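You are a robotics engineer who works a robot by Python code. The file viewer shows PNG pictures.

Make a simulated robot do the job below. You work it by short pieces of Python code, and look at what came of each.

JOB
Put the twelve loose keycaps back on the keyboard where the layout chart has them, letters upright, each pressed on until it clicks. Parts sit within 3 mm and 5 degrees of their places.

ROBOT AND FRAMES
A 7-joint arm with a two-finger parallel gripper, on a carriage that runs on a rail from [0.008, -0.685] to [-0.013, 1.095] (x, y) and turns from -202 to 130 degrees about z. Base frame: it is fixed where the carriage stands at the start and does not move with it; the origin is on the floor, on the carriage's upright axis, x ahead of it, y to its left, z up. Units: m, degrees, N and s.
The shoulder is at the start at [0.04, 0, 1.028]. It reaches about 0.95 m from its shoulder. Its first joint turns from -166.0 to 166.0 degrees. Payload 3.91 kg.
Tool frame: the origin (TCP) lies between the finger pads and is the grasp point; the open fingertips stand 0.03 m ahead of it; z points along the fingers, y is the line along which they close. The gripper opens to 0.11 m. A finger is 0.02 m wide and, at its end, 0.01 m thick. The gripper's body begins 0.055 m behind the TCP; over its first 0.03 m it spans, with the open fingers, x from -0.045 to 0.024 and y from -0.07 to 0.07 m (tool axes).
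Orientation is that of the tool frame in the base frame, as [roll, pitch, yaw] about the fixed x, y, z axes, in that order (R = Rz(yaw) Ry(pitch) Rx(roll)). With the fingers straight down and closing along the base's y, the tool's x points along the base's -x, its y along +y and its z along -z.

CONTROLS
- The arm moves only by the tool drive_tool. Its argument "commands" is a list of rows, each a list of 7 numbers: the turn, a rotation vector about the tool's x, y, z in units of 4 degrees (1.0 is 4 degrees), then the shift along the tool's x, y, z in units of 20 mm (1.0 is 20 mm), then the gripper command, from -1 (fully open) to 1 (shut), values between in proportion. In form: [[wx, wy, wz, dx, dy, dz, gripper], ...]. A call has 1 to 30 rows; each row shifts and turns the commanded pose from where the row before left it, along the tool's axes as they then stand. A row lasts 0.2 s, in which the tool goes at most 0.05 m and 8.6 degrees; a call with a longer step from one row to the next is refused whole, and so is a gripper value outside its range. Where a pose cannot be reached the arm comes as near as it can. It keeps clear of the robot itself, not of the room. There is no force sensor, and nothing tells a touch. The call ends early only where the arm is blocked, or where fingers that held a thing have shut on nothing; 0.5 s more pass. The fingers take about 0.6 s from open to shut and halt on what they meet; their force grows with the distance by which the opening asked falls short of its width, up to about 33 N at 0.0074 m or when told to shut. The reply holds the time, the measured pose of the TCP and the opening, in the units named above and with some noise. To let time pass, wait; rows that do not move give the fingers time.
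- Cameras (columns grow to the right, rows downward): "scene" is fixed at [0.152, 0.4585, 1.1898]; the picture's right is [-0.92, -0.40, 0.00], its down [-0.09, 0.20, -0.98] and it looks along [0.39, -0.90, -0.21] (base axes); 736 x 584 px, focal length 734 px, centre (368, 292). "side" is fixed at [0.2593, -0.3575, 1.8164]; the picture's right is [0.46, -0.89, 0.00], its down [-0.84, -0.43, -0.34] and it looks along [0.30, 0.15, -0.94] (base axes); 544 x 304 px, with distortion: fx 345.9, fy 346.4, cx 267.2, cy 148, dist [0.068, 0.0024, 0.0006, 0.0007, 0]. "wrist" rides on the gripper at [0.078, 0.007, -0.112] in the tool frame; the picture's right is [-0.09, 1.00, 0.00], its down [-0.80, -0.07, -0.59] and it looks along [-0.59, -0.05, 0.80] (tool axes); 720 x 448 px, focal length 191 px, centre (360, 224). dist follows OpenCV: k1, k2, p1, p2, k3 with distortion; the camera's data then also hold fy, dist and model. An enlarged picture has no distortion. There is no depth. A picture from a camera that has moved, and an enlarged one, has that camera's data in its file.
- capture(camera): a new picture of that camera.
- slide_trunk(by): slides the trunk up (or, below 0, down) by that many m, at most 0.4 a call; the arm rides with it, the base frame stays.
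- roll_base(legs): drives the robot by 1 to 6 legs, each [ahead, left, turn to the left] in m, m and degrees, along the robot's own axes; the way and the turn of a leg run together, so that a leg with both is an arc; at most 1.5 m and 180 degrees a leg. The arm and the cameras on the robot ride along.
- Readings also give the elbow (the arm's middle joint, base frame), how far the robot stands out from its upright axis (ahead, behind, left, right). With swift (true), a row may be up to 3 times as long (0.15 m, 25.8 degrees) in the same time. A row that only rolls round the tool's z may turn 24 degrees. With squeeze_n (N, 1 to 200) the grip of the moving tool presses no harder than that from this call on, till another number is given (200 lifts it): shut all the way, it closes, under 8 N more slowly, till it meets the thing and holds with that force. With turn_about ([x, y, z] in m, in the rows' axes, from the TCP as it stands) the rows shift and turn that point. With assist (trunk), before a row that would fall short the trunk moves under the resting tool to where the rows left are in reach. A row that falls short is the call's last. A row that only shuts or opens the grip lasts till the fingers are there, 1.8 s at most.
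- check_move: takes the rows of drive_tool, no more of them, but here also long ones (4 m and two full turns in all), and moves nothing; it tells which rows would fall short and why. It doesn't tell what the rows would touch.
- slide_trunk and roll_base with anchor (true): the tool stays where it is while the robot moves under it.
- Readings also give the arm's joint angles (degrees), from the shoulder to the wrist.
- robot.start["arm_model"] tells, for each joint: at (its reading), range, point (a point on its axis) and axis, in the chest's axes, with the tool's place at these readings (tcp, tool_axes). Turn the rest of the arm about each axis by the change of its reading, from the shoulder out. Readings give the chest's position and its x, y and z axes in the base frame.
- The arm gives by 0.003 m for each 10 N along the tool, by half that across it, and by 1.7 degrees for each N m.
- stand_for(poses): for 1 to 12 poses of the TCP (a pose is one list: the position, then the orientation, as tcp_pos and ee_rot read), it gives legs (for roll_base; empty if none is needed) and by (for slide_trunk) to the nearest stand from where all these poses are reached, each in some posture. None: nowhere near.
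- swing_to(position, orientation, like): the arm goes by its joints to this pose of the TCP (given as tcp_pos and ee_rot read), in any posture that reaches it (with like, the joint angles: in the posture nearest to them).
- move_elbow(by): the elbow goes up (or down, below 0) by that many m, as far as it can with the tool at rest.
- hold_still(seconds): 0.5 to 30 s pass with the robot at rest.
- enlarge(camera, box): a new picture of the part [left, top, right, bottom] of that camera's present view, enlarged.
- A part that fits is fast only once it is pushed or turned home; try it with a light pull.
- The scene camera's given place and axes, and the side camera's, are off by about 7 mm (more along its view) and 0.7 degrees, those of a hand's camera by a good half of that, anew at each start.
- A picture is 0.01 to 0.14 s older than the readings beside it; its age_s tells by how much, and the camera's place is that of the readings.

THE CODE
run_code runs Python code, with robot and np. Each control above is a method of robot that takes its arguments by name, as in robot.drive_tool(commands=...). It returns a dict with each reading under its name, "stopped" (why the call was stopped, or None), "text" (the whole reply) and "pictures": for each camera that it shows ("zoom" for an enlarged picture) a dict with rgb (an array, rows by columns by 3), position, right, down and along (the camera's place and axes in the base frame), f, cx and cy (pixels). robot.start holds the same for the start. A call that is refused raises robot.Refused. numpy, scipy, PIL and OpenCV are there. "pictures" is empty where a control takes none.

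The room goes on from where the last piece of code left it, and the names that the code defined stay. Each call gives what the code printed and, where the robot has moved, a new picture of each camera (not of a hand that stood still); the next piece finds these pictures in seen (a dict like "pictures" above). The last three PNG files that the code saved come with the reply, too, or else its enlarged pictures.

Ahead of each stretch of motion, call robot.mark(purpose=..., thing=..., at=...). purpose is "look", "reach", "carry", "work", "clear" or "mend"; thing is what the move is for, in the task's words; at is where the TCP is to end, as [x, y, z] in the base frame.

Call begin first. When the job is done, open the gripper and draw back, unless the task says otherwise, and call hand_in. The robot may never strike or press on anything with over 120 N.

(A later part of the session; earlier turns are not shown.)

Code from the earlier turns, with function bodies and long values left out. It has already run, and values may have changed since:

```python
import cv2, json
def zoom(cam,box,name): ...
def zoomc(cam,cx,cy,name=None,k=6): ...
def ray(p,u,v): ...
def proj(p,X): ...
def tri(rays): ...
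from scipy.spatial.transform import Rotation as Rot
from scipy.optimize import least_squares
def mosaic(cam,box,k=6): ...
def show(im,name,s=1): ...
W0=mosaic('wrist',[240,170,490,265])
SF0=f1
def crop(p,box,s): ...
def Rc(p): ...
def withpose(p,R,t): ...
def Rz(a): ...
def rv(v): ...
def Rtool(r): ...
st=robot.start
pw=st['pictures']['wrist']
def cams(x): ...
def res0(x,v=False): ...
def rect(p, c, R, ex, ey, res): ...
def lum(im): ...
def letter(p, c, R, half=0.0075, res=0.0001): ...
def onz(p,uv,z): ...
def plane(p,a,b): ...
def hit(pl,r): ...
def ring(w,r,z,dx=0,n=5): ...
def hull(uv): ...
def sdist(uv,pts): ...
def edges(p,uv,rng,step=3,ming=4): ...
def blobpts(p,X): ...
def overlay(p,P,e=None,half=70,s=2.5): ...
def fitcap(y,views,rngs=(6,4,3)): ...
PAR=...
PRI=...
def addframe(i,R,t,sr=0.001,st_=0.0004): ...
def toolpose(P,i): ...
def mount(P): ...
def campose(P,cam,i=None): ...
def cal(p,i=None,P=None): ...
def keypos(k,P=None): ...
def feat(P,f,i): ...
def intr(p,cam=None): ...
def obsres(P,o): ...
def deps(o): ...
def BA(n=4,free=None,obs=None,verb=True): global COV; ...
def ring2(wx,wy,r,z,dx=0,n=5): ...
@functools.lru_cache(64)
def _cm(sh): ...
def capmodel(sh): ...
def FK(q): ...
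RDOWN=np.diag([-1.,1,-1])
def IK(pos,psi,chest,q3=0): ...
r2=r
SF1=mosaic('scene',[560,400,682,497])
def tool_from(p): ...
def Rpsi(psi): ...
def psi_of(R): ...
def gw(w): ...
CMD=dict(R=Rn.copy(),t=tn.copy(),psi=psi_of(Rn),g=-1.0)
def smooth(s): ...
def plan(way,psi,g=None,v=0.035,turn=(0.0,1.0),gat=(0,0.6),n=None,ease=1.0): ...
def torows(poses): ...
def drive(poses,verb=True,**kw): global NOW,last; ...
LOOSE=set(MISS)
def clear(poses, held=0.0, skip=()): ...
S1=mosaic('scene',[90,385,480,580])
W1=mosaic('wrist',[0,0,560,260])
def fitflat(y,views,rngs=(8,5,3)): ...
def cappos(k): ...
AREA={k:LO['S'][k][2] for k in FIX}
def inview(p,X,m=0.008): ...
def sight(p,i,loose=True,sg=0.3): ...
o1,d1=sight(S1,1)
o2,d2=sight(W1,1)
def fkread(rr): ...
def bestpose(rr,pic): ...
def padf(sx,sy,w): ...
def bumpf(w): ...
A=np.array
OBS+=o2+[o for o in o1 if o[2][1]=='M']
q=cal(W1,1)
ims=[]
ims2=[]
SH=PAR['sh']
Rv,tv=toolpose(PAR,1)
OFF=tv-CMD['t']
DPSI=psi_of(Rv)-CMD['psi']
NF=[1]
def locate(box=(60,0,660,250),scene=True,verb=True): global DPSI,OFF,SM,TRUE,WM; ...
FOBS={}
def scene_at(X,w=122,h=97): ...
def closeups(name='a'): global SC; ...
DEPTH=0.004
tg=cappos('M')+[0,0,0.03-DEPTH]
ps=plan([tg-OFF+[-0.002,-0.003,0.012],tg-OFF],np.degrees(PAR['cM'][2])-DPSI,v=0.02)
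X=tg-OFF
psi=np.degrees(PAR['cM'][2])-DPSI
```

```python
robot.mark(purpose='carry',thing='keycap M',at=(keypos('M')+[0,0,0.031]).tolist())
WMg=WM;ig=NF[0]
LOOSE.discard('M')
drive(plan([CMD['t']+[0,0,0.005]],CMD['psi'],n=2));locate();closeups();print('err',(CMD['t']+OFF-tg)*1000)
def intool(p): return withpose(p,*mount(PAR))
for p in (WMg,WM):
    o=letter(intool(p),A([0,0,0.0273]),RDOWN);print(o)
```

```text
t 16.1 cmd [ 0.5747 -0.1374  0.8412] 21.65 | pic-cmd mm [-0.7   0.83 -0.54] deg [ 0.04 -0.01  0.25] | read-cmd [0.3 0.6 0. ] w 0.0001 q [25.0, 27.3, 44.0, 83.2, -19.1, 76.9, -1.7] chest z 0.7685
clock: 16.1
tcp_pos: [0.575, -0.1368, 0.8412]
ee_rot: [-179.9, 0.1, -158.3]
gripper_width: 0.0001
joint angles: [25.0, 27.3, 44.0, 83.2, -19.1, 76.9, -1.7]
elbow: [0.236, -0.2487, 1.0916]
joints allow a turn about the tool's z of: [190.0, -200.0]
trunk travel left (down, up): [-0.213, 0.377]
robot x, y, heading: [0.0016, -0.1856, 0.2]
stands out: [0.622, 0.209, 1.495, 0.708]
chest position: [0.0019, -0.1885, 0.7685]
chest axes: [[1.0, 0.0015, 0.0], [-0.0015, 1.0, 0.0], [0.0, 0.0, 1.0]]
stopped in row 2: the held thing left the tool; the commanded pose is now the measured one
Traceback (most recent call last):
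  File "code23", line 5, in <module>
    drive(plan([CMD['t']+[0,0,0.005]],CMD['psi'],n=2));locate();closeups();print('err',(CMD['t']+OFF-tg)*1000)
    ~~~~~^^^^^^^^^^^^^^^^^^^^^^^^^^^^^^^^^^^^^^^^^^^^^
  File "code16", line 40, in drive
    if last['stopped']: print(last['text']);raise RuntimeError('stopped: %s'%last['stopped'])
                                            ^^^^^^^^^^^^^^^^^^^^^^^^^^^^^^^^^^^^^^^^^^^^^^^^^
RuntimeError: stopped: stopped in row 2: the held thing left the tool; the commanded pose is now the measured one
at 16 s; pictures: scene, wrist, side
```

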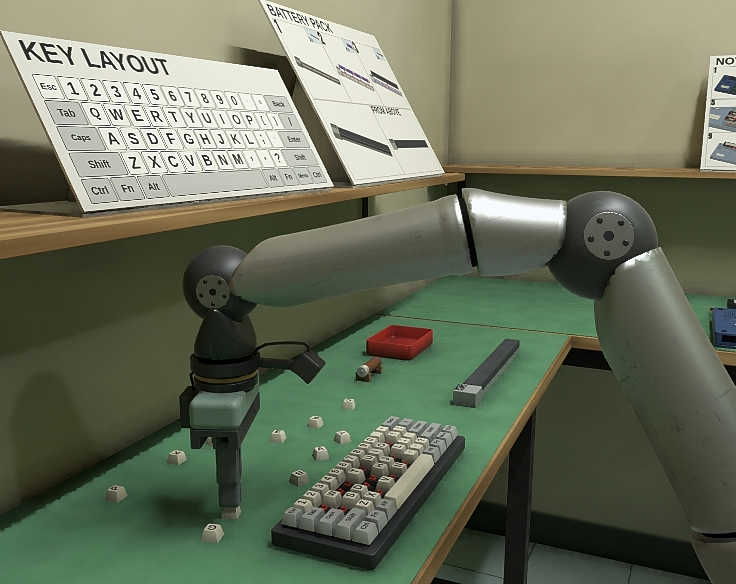

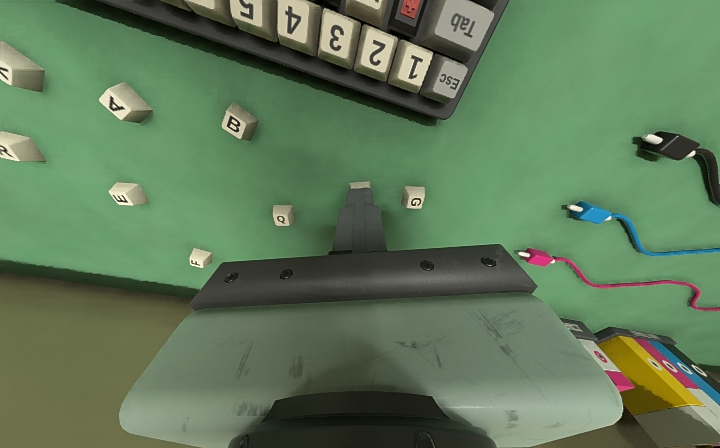

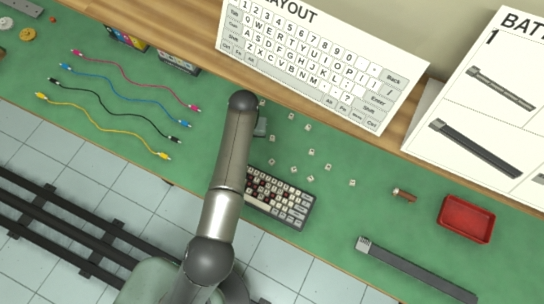

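```python
locate();closeups();print('tip above cap top',(CMD['t']+OFF-[0,0,0.03]-cappos('M'))*1000)
for i in (2,3):
    for o in FOBS[i]: print(i,o[2],(obsres(PAR,o)*o[4]).round(2))
im=overlay(SC,capmodel(SH)@Rz(PAR['cM'][2]).T+cappos('M'),half=90,s=4);show(im,'b')
```

```text
frame 4 n 8 bad {} sd [0.01 0.02 0.04] true-cmd [0.39 1.34 0.37] dpsi 0.18 tilt [ 0.03 -0.07] true-read [-1.88 -0.43 -1.22  0.46  0.57  0.13]
tip above cap top [ 0.56   -0.0017  1.1946]
2 ('L', '2') [ 0.08 -0.31]
2 ('L', '3') [ 0.03 -0.03]
2 ('l', 'A') [0.07 0.18]
2 ('l', 'B') [-0.04 -0.15]
2 ('l', 'E') [-0.08  0.08]
2 ('l', 'G') [ 0.12 -0.01]
2 ('l', 'M') [0.09 0.05]
2 ('l', 'Q') [-0.18 -0.34]
3 ('L', '2') [ 0.02 -0.11]
3 ('L', '3') [ 0.02 -0.15]
3 ('l', 'A') [0.09 0.19]
3 ('l', 'B') [-0.01 -0.12]
3 ('l', 'E') [-0.15  0.13]
3 ('l', 'G') [0.08 0.13]
3 ('l', 'M') [ 0.28 -0.27]
3 ('l', 'Q') [-0.23 -0.31]
at 16 s; pictures: a.png, b.png
```

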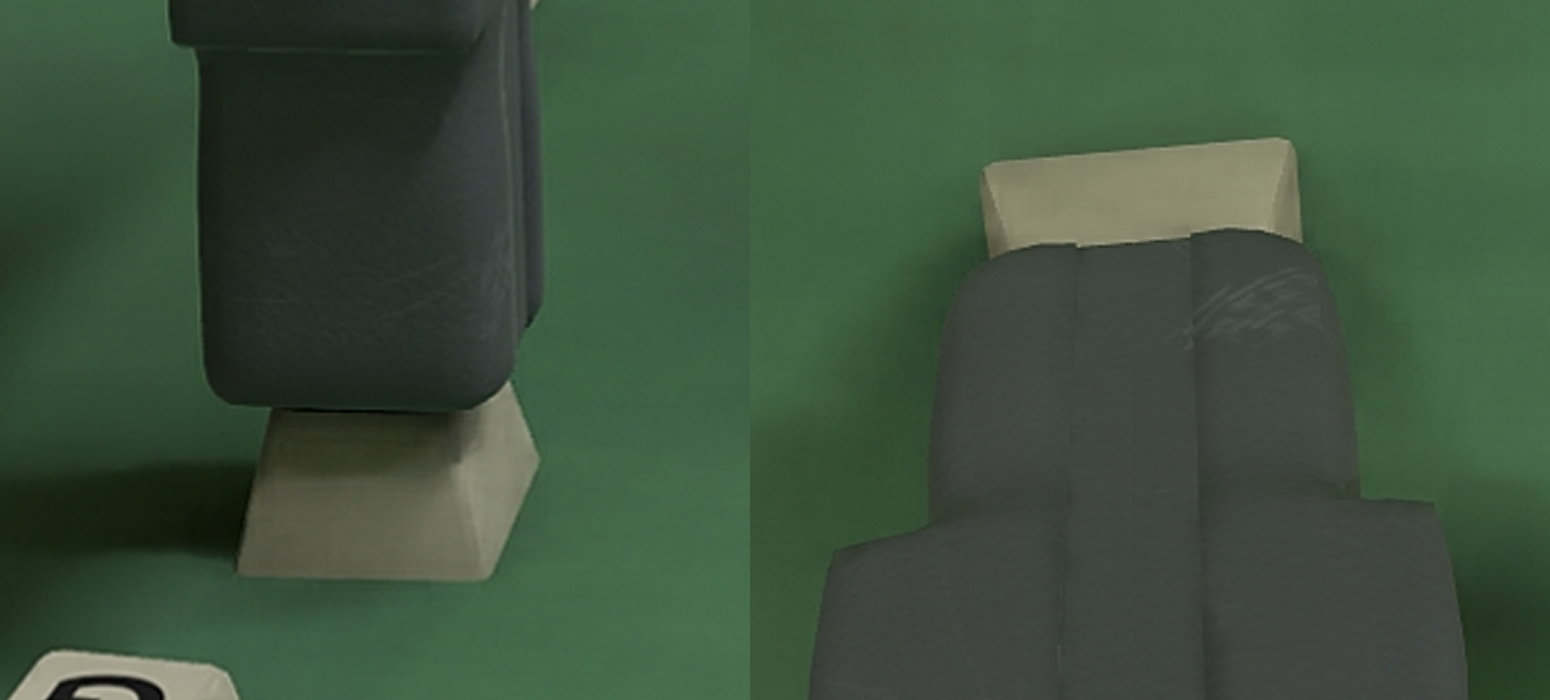

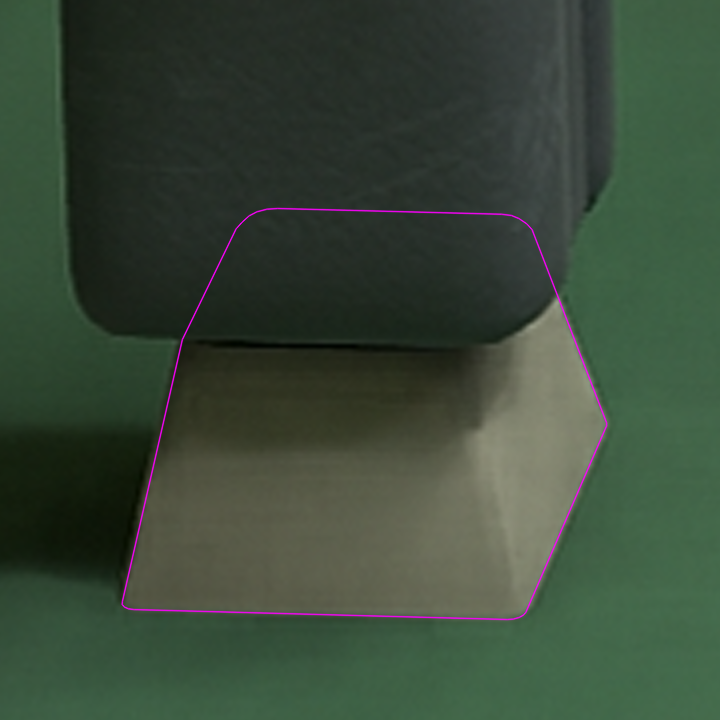

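```python
tg=cappos('M')+[0,0,0.03-0.006]
robot.mark(purpose='mend',thing='keycap M',at=tg.tolist())
psi=np.degrees(PAR['cM'][2])-DPSI;X=tg-OFF
drive([(CMD['t'].copy(),psi,gw(0.023)),(CMD['t']*0.9+X*0.1,psi,gw(0.023)),((CMD['t']*0.4+X*0.6),psi,gw(0.023)),(X,psi,gw(0.023)),(X,psi,gw(0.023)),(X,psi,1.0)],squeeze_n=2.5)
locate();closeups();print('err',(CMD['t']+OFF-tg)*1000)
def intool(p): return withpose(p,*mount(PAR))
WMg=WM;print(letter(intool(WM),A([0,0,0.024]),RDOWN))
```

```text
t 18.5 cmd [ 0.5741 -0.1374  0.834 ] 21.45 | pic-cmd mm [0.22 0.63 0.03] deg [-0.11 -0.11  0.29] | read-cmd [0.2 0.1 1.6] w 0.0152 q [25.0, 27.5, 43.8, 84.2, -19.2, 75.9, -1.5] chest z 0.7685
frame 5 n 7 bad {} sd [0.01 0.02 0.04] true-cmd [0.56 1.34 0.62] dpsi 0.34 tilt [ 0.09 -0.08] true-read [ 0.56  0.39  0.74  0.35  0.86 -0.34]
err [0.1749 0.0058 0.2491]
(array([1803.9153, 1219.0282]), array([0.0005, 0.0001, 0.    ]), np.float32(45.782978))
at 19 s; pictures: scene, wrist, side, a.png
```

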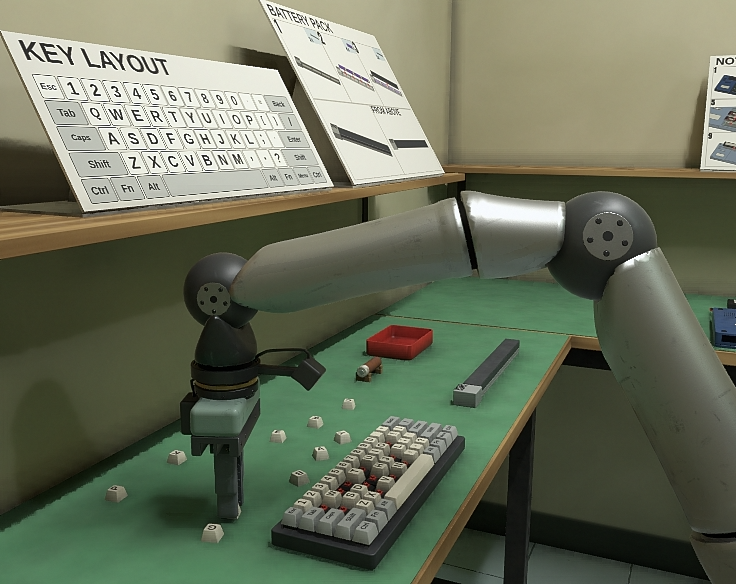

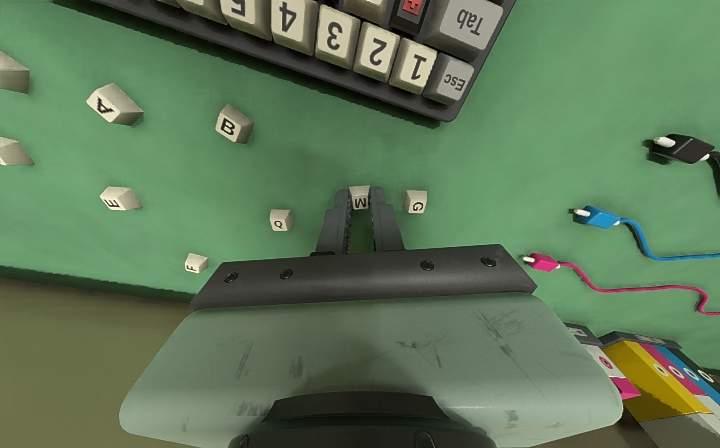

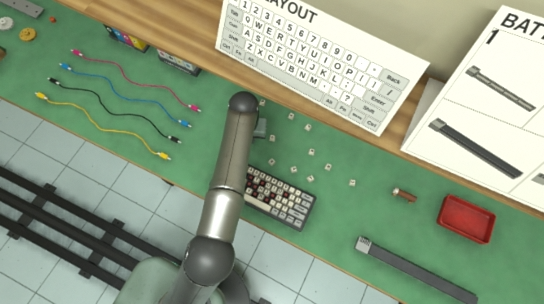

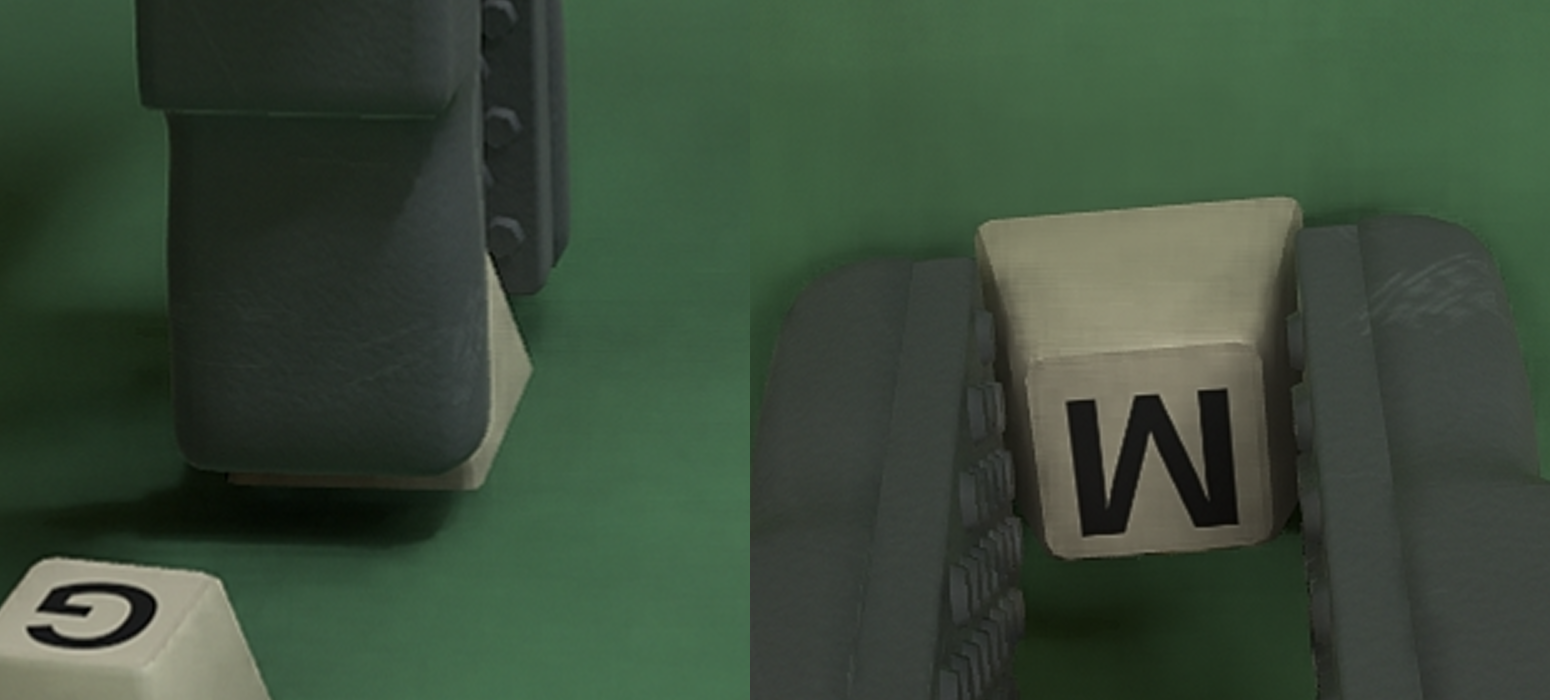

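```python
robot.mark(purpose='carry',thing='keycap M',at=(keypos('M')+[0,0,0.031]).tolist())
try: drive(plan([CMD['t']+[0,0,0.007]],CMD['psi'],n=2))
except RuntimeError as e: print(e)
locate();closeups();print('err',(CMD['t']+OFF-tg)*1000)
print(letter(intool(WM),A([0,0,0.024]),RDOWN))
```

```text
t 19.6 cmd [ 0.5741 -0.1374  0.841 ] 21.45 | pic-cmd mm [-0.87  0.52  0.08] deg [-0.03 -0.05  0.48] | read-cmd [1.  1.8 0.7] w 0.004 q [25.0, 27.2, 43.8, 83.5, -18.9, 76.7, -1.7] chest z 0.7685
clock: 19.6
tcp_pos: [0.5751, -0.1356, 0.8417]
ee_rot: [180.0, 0.2, -158.3]
gripper_width: 0.004
joint angles: [25.0, 27.2, 43.8, 83.5, -18.9, 76.7, -1.7]
elbow: [0.2332, -0.2476, 1.0942]
joints allow a turn about the tool's z of: [190.0, -200.0]
trunk travel left (down, up): [-0.213, 0.377]
robot x, y, heading: [0.0017, -0.1856, 0.2]
stands out: [0.622, 0.209, 1.495, 0.708]
chest position: [0.0019, -0.1885, 0.7685]
chest axes: [[1.0, 0.0015, 0.0], [-0.0015, 1.0, 0.0], [0.0, 0.0, 1.0]]
stopped in row 2: the held thing left the tool; the commanded pose is now the measured one
stopped: stopped in row 2: the held thing left the tool; the commanded pose is now the measured one
frame 6 n 8 bad {} sd [0.01 0.01 0.04] true-cmd [ 0.34  1.62 -0.18] dpsi 0.36 tilt [ 0.05 -0.03] true-read [-0.03  0.01 -2.03  0.25  0.55 -0.7 ]
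err [-0.051   0.2809  6.4504]
None
at 20 s; pictures: scene, wrist, side, a.png
```

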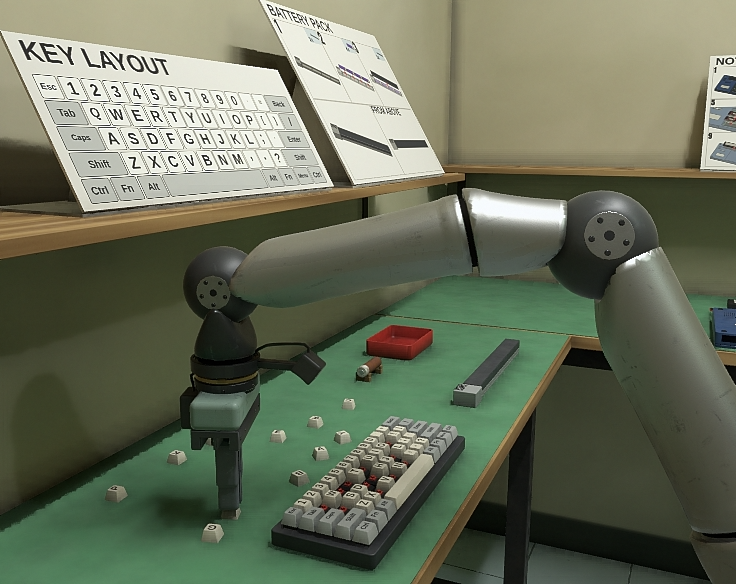

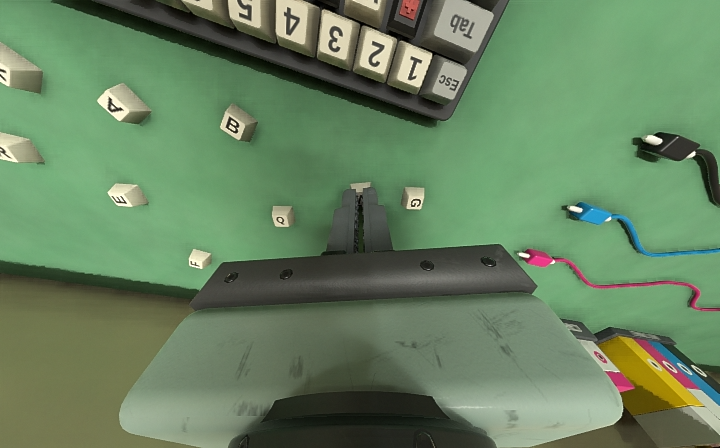

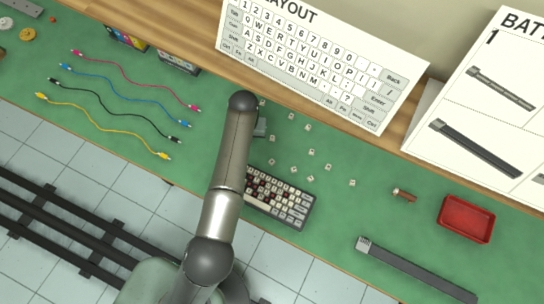

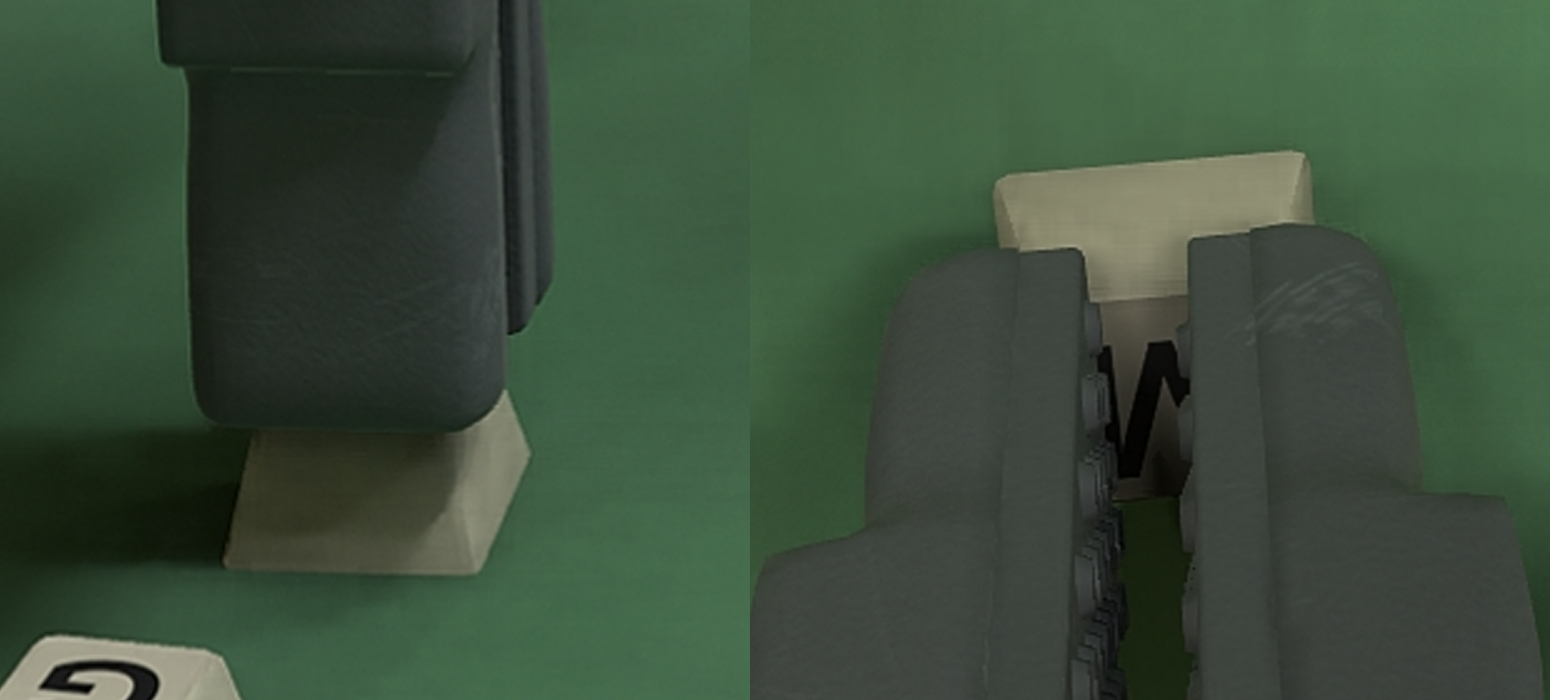

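```python
tg=cappos('M')+[0,0,0.03-0.0106]
robot.mark(purpose='mend',thing='keycap M',at=tg.tolist())
psi=np.degrees(PAR['cM'][2])-DPSI;X=tg-OFF;g=gw(0.026)
drive([(CMD['t'].copy(),psi,g),(CMD['t']*0.9+X*0.1,psi,g),((CMD['t']*0.4+X*0.6),psi,g),(X,psi,g)])
locate();closeups();print('err',(CMD['t']+OFF-tg)*1000)
y,ob,fu=fitflat(PAR['cM'].copy(),[cal(WM,NF[0])]);print('M moved',(y[:2]-PAR['cM'][:2])*1000,np.degrees(y[2]-PAR['cM'][2]),np.median(abs(fu)))
```

```text
t 20.7 cmd [ 0.5742 -0.1376  0.8299] 21.27 | pic-cmd mm [ 0.36  2.55 -0.14] deg [-0.08 -0.08  0.6 ] | read-cmd [0.1 0.4 2.1] w 0.0262 q [24.9, 27.5, 43.5, 84.6, -19.1, 75.3, -1.5] chest z 0.7685
frame 7 n 7 bad {'1': [-0.05, -0.0]} sd [0.02 0.01 0.04] true-cmd [0.49 1.76 0.97] dpsi 0.54 tilt [ 0.08 -0.03] true-read [ 0.75  0.03 -1.08  0.18  0.28 -0.29]
err [0.148  0.1387 1.1466]
M moved [-0.4085  1.1116] 0.21248002191752985 0.23103596079863564
at 21 s; pictures: scene, wrist, side, a.png
```

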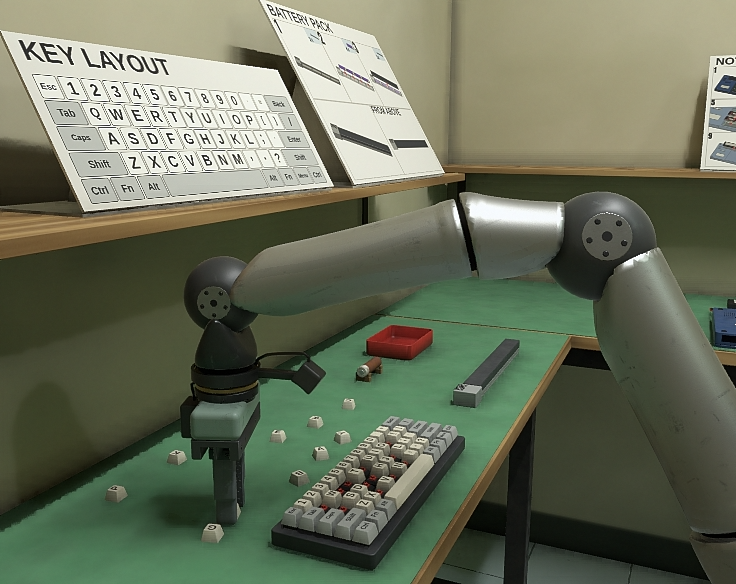

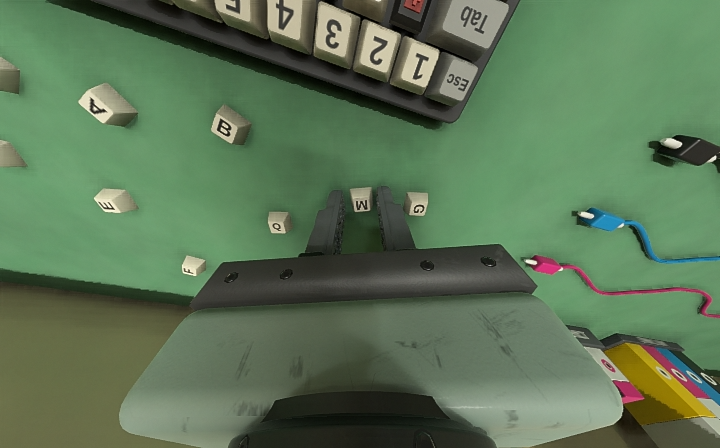

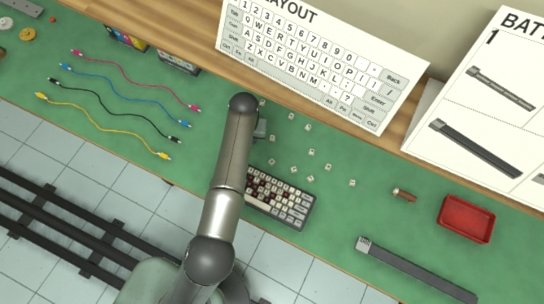

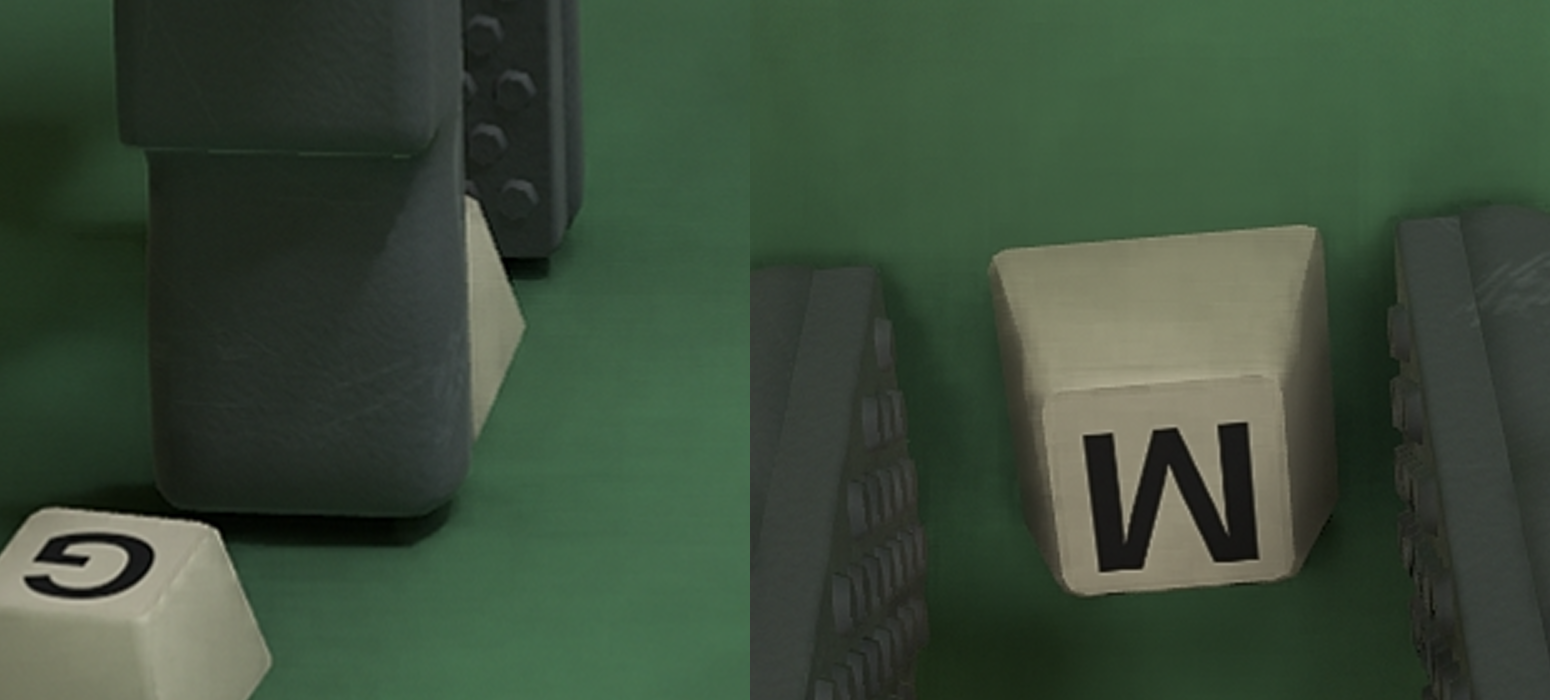

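```python
OBS[:]=[o for o in OBS if not(o[2][0] in('l','sil') and o[2][1]=='M')]
for i in FOBS: FOBS[i]=[o for o in FOBS[i] if o[2]!=('l','M')]
PAR['cM']=y.copy()
tg=cappos('M')+[0,0,0.03-0.0108]
psi=np.degrees(PAR['cM'][2])-DPSI;X=tg-OFF
drive([(X,psi,gw(0.022)),(X,psi,1.0)],squeeze_n=8)
locate();closeups();print('err',(CMD['t']+OFF-tg)*1000)
WMg=WM;print(letter(intool(WM),A([0,0,0.0195]),RDOWN))
```

```text
t 21.8 cmd [ 0.5736 -0.1367  0.8286] 21.3 | pic-cmd mm [-0.19  1.33 -0.11] deg [ 0.04 -0.12  0.51] | read-cmd [-0.4  1.1  3.2] w 0.017 q [24.9, 27.5, 43.5, 84.8, -19.1, 75.1, -1.4] chest z 0.7685
frame 8 n 7 bad {'1': [-0.05, -0.01]} sd [0.02 0.01 0.04] true-cmd [0.5  2.02 1.63] dpsi 0.51 tilt [0.11 0.01] true-read [-0.64  0.05 -0.02  0.59  0.88 -0.16]
err [0.0185 0.2623 0.6586]
None
at 22 s; pictures: scene, wrist, side, a.png
```

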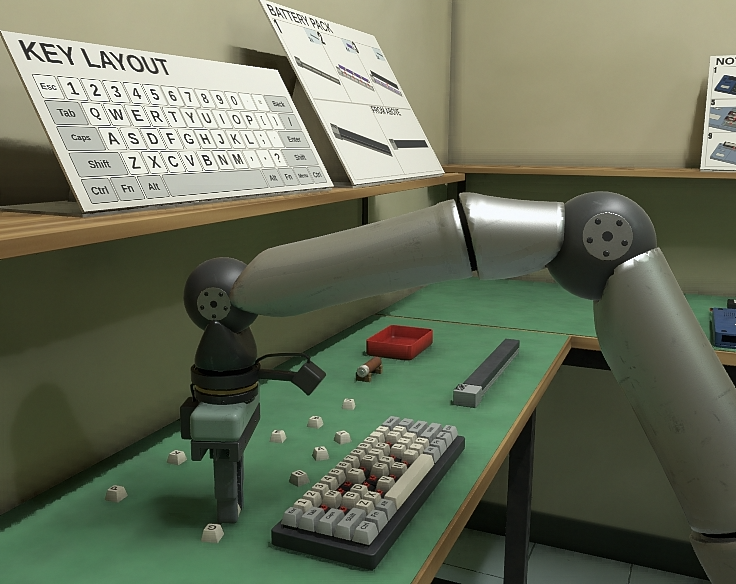

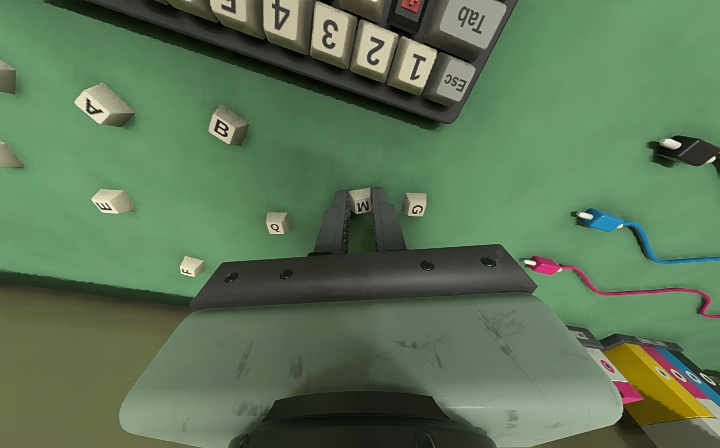

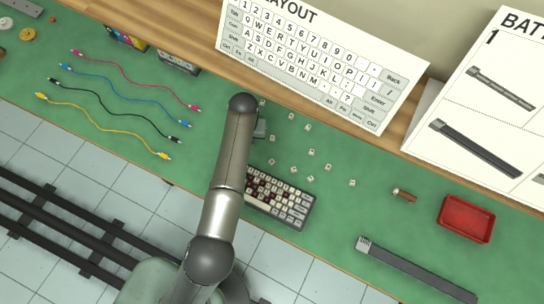

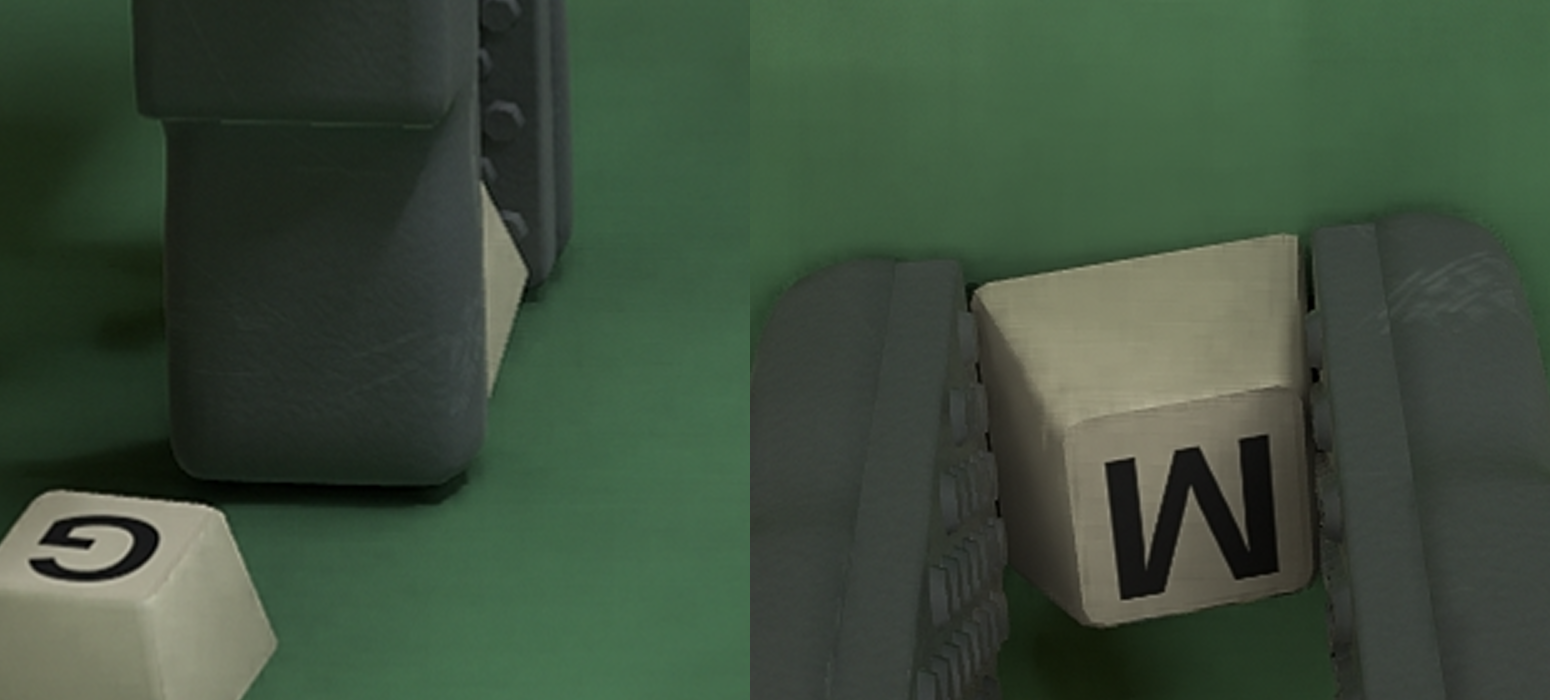

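```python
robot.mark(purpose='carry',thing='keycap M',at=(keypos('M')+[0,0,0.031]).tolist())
try: drive(plan([CMD['t']+[0,0,0.009]],CMD['psi'],n=2))
except RuntimeError as e: print(e)
locate();closeups();print('err',(CMD['t']+OFF-tg)*1000)
show(np.hstack([crop(p,[1700,1100,1900,1300],4)['rgb'] for p in (WMg,WM)]),'b')
```

```text
t 22.5 cmd [ 0.5736 -0.1367  0.8376] 21.3 | pic-cmd mm [1.04 1.46 0.01] deg [ 0.11 -0.03  0.51] | read-cmd [-0.   1.5  1.4] w 0.017 q [24.8, 27.1, 43.6, 83.9, -18.8, 76.3, -1.7] chest z 0.7685
frame 9 n 8 bad {} sd [0.01 0.01 0.04] true-cmd [0.21 1.75 0.47] dpsi 0.52 tilt [ 0.06 -0.02] true-read [-2.26 -0.51  0.14 -0.18  0.26 -0.6 ]
err [-0.2771 -0.0068  8.4973]
at 23 s; pictures: scene, wrist, side, a.png, b.png
```

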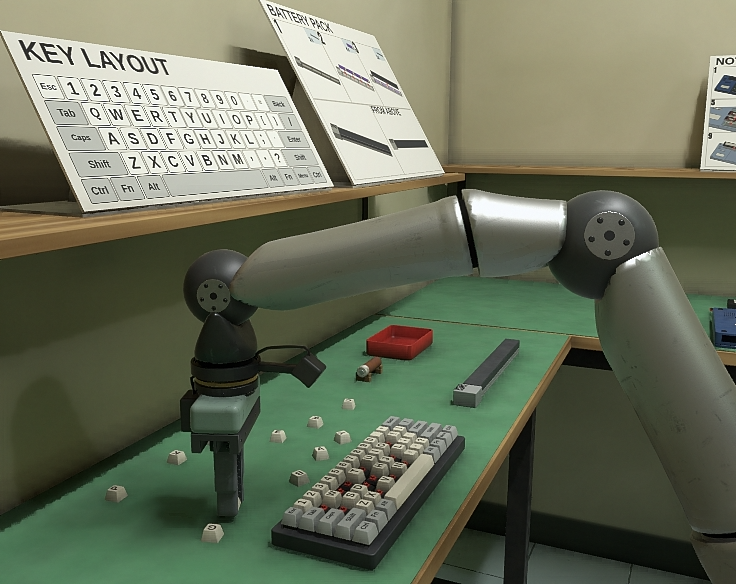

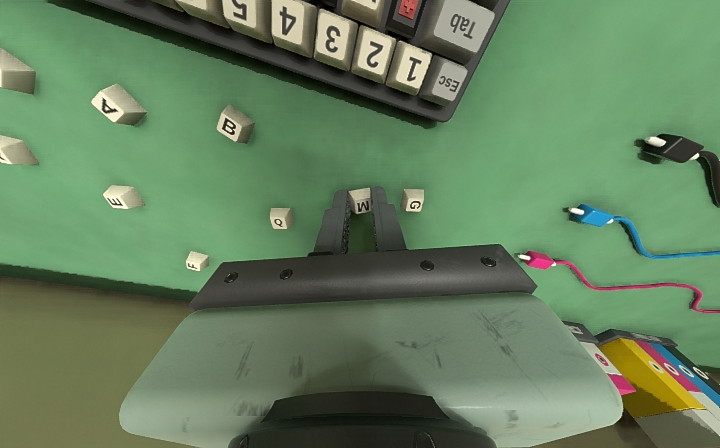

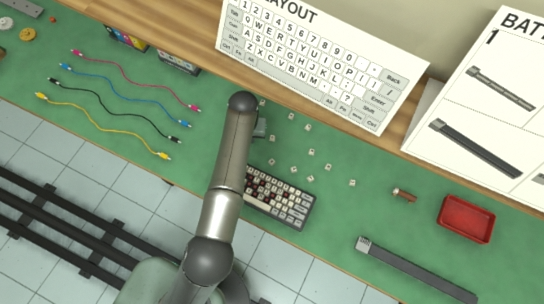

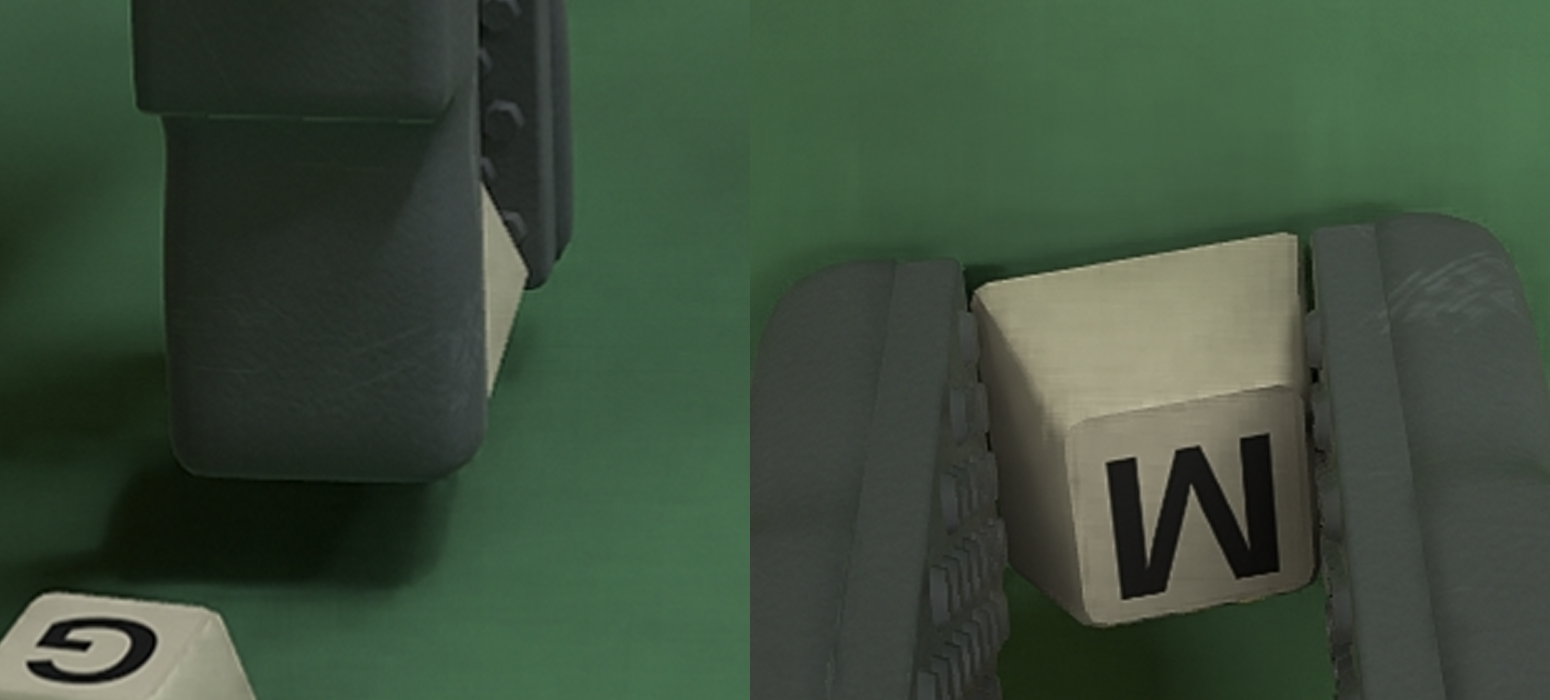

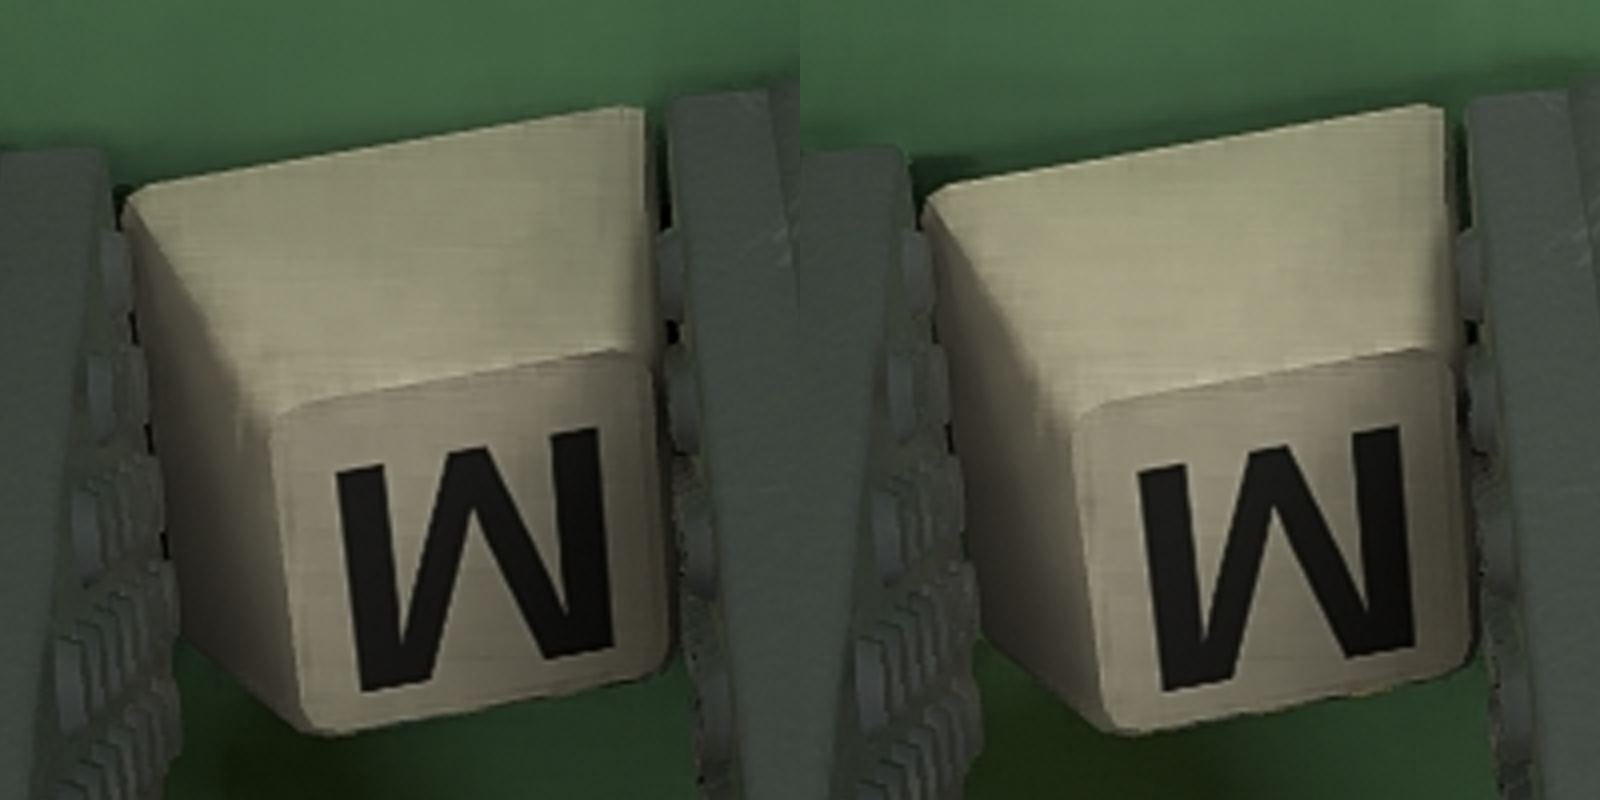

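```python
def inhand(k,n,z0=0.0185,draw='b',scene=True):
    # cap pose in the tool frame; n: the hand's yaw at placing, in quarter turns
    B=RDOWN.T@Rz(-n*np.pi/2);M=capmodel(SH);qw=intool(WM)
    Rt,tt=TRUE;qs=withpose(SC,Rt.T@Rc(SC),Rt.T@(SC['position']-tt))
    pose=lambda y:(rv(y[:3])@B,y[3:])
    pts=lambda y:M@pose(y)[0].T+y[3:]
    best=None
    for sg in (1,-1,0):
        y0=np.r_[sg*0.209,0,0,0,sg*0.0023,z0];y=y0.copy();lt=None
        for dx in (0,0.001,-0.001,0.002,-0.002):
            lt=letter(qw,y[3:]+[dx,0,0],pose(y)[0])
            if lt:break
        if lt is None or abs(lt[2]/AREA[k]-1)>0.35: continue
        X=hit((pose(y)[0][:,2],y[3:]),ray(qw,*lt[0]));y[3:]=X-pose(y)[0]@np.r_[PAR['l'+k],0]
        if abs(y[4]-y0[4])>0.0015: continue
        for r in (6,4,2.5):
            ew=edges(qw,proj(qw,pts(y)),r,ming=5);es=edges(qs,proj(qs,pts(y)),r,ming=7) if scene else np.zeros((0,2))
            def f(y):
                return np.r_[sdist(proj(qw,pts(y)),ew),sdist(proj(qs,pts(y)),es) if len(es) else [],np.tile(proj(qw,y[3:]+pose(y)[0]@np.r_[PAR['l'+k],0])-lt[0],15),(y-y0)/[0.3,0.05,0.02,0.01,0.004,0.004]]
            s=least_squares(f,y,x_scale=[.1]*3+[.001]*3,loss='cauchy',f_scale=r/4);y=s.x
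        sc_=(abs(s.fun[:len(ew)])<0.7).sum()
        if best is None or sc_>best[0]: best=(sc_,y,ew,es)
    if best is None: print('no fit');return None
    sc_,y,ew,es=best;R,t=pose(y);bot=t-R[:,2]*SH[2];low=pts(y)[:,2].max()-0.03
    print(k,'in hand: rot',np.degrees(y[:3]).round(1),'bottom centre',(bot*1000).round(2),'lowest below tips %.1f'%(low*1000),'inl',sc_,len(ew),len(es))
    if draw: show(np.hstack([overlay(qw,pts(y),ew,half=100,s=3.5),overlay(qs,pts(y),es,half=100,s=3.5)]),draw)
    return dict(R=R,t=t,bot=bot,low=low,rot=np.degrees(y[:3]))
H=inhand('M',0)
```

```text
M in hand: rot [10.9  0.8  0.2] bottom centre [ 0.15 -0.21 29.52] lowest below tips 1.3 inl 97 136 36
at 23 s; pictures: b.png
```

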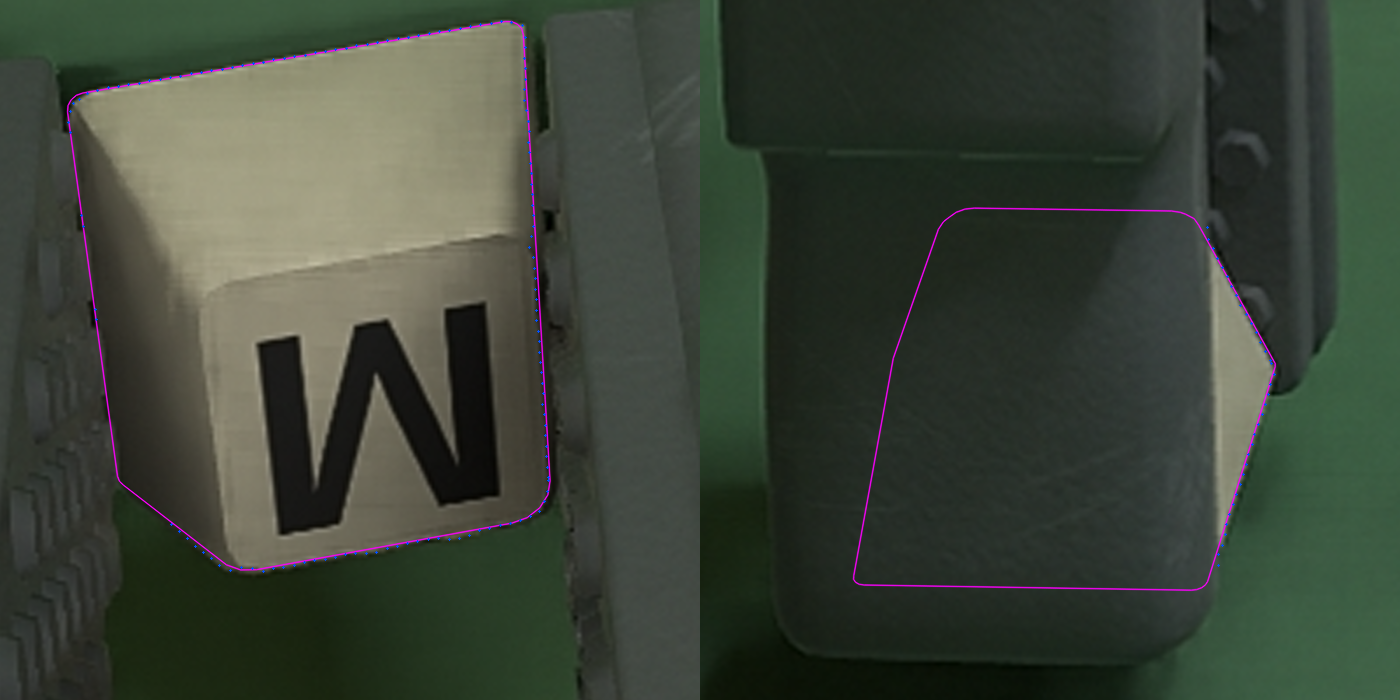

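```python
def placepose(k,n,H,gap):
    psi=np.degrees(PAR['kb'][3])+90*n
    o=Rpsi(psi)@np.r_[H['bot'][0],H['bot'][1]+0.0002*np.sign(H['rot'][0]),0]
    return keypos(k)+[0,0,0.03+gap]-o,psi
def carrypath(X,psi,v=0.03):
    a=CMD['t'];d=X-a;zc=PAR['kb'][2]+0.03+0.011-OFF[2]
    atx=lambda x:(a+d*np.clip((x-a[0])/d[0],0,1))[:2]
    way=[]
    if a[0]>0.59:
        way+=[np.r_[atx(a[0]-0.004),0.8435],np.r_[atx(0.582),0.848]]
    else: way+=[np.r_[atx(a[0]-0.003),max(a[2]+0.006,0.847)]]
    way+=[np.r_[atx(0.52),zc],np.r_[atx(X[0]+0.012),zc-0.001],X]
    return plan(way,psi,v=v,turn=(0.12,0.97))
tg,psi=placepose('M',0,H,0.004)
ps=carrypath(tg-OFF,psi-DPSI);print(len(ps),clear(ps,held=0.002))
assert clear(ps,held=0.002).min()>1
drive(ps);locate();closeups();print('err',(CMD['t']+OFF-tg)*1000)
H=inhand('M',0)
```

```text
14 [  12.7    1.5 1000. ]
t 25.6 cmd [ 0.4323 -0.2755  0.8664] 0.08 | pic-cmd mm [ 1.57  1.34 -1.41] deg [-0.09 -0.05  0.43] | read-cmd [1.8 1.  0.6] w 0.017 q [47.2, 1.6, 35.4, 106.6, -0.9, 72.0, -11.8] chest z 0.7685
frame 10 n 14 bad {} sd [0.06 0.04 0.08] true-cmd [ 1.38  0.97 -0.14] dpsi 0.31 tilt [-0.   -0.04] true-read [ 0.86  0.83 -2.02 -0.21 -0.16 -0.1 ]
err [ 1.1674 -0.7782 -0.6113]
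M in hand: rot [11.   0.6  0.2] bottom centre [ 0.11 -0.25 29.6 ] lowest below tips 1.4 inl 108 140 39
at 26 s; pictures: scene, wrist, side, a.png, b.png
```

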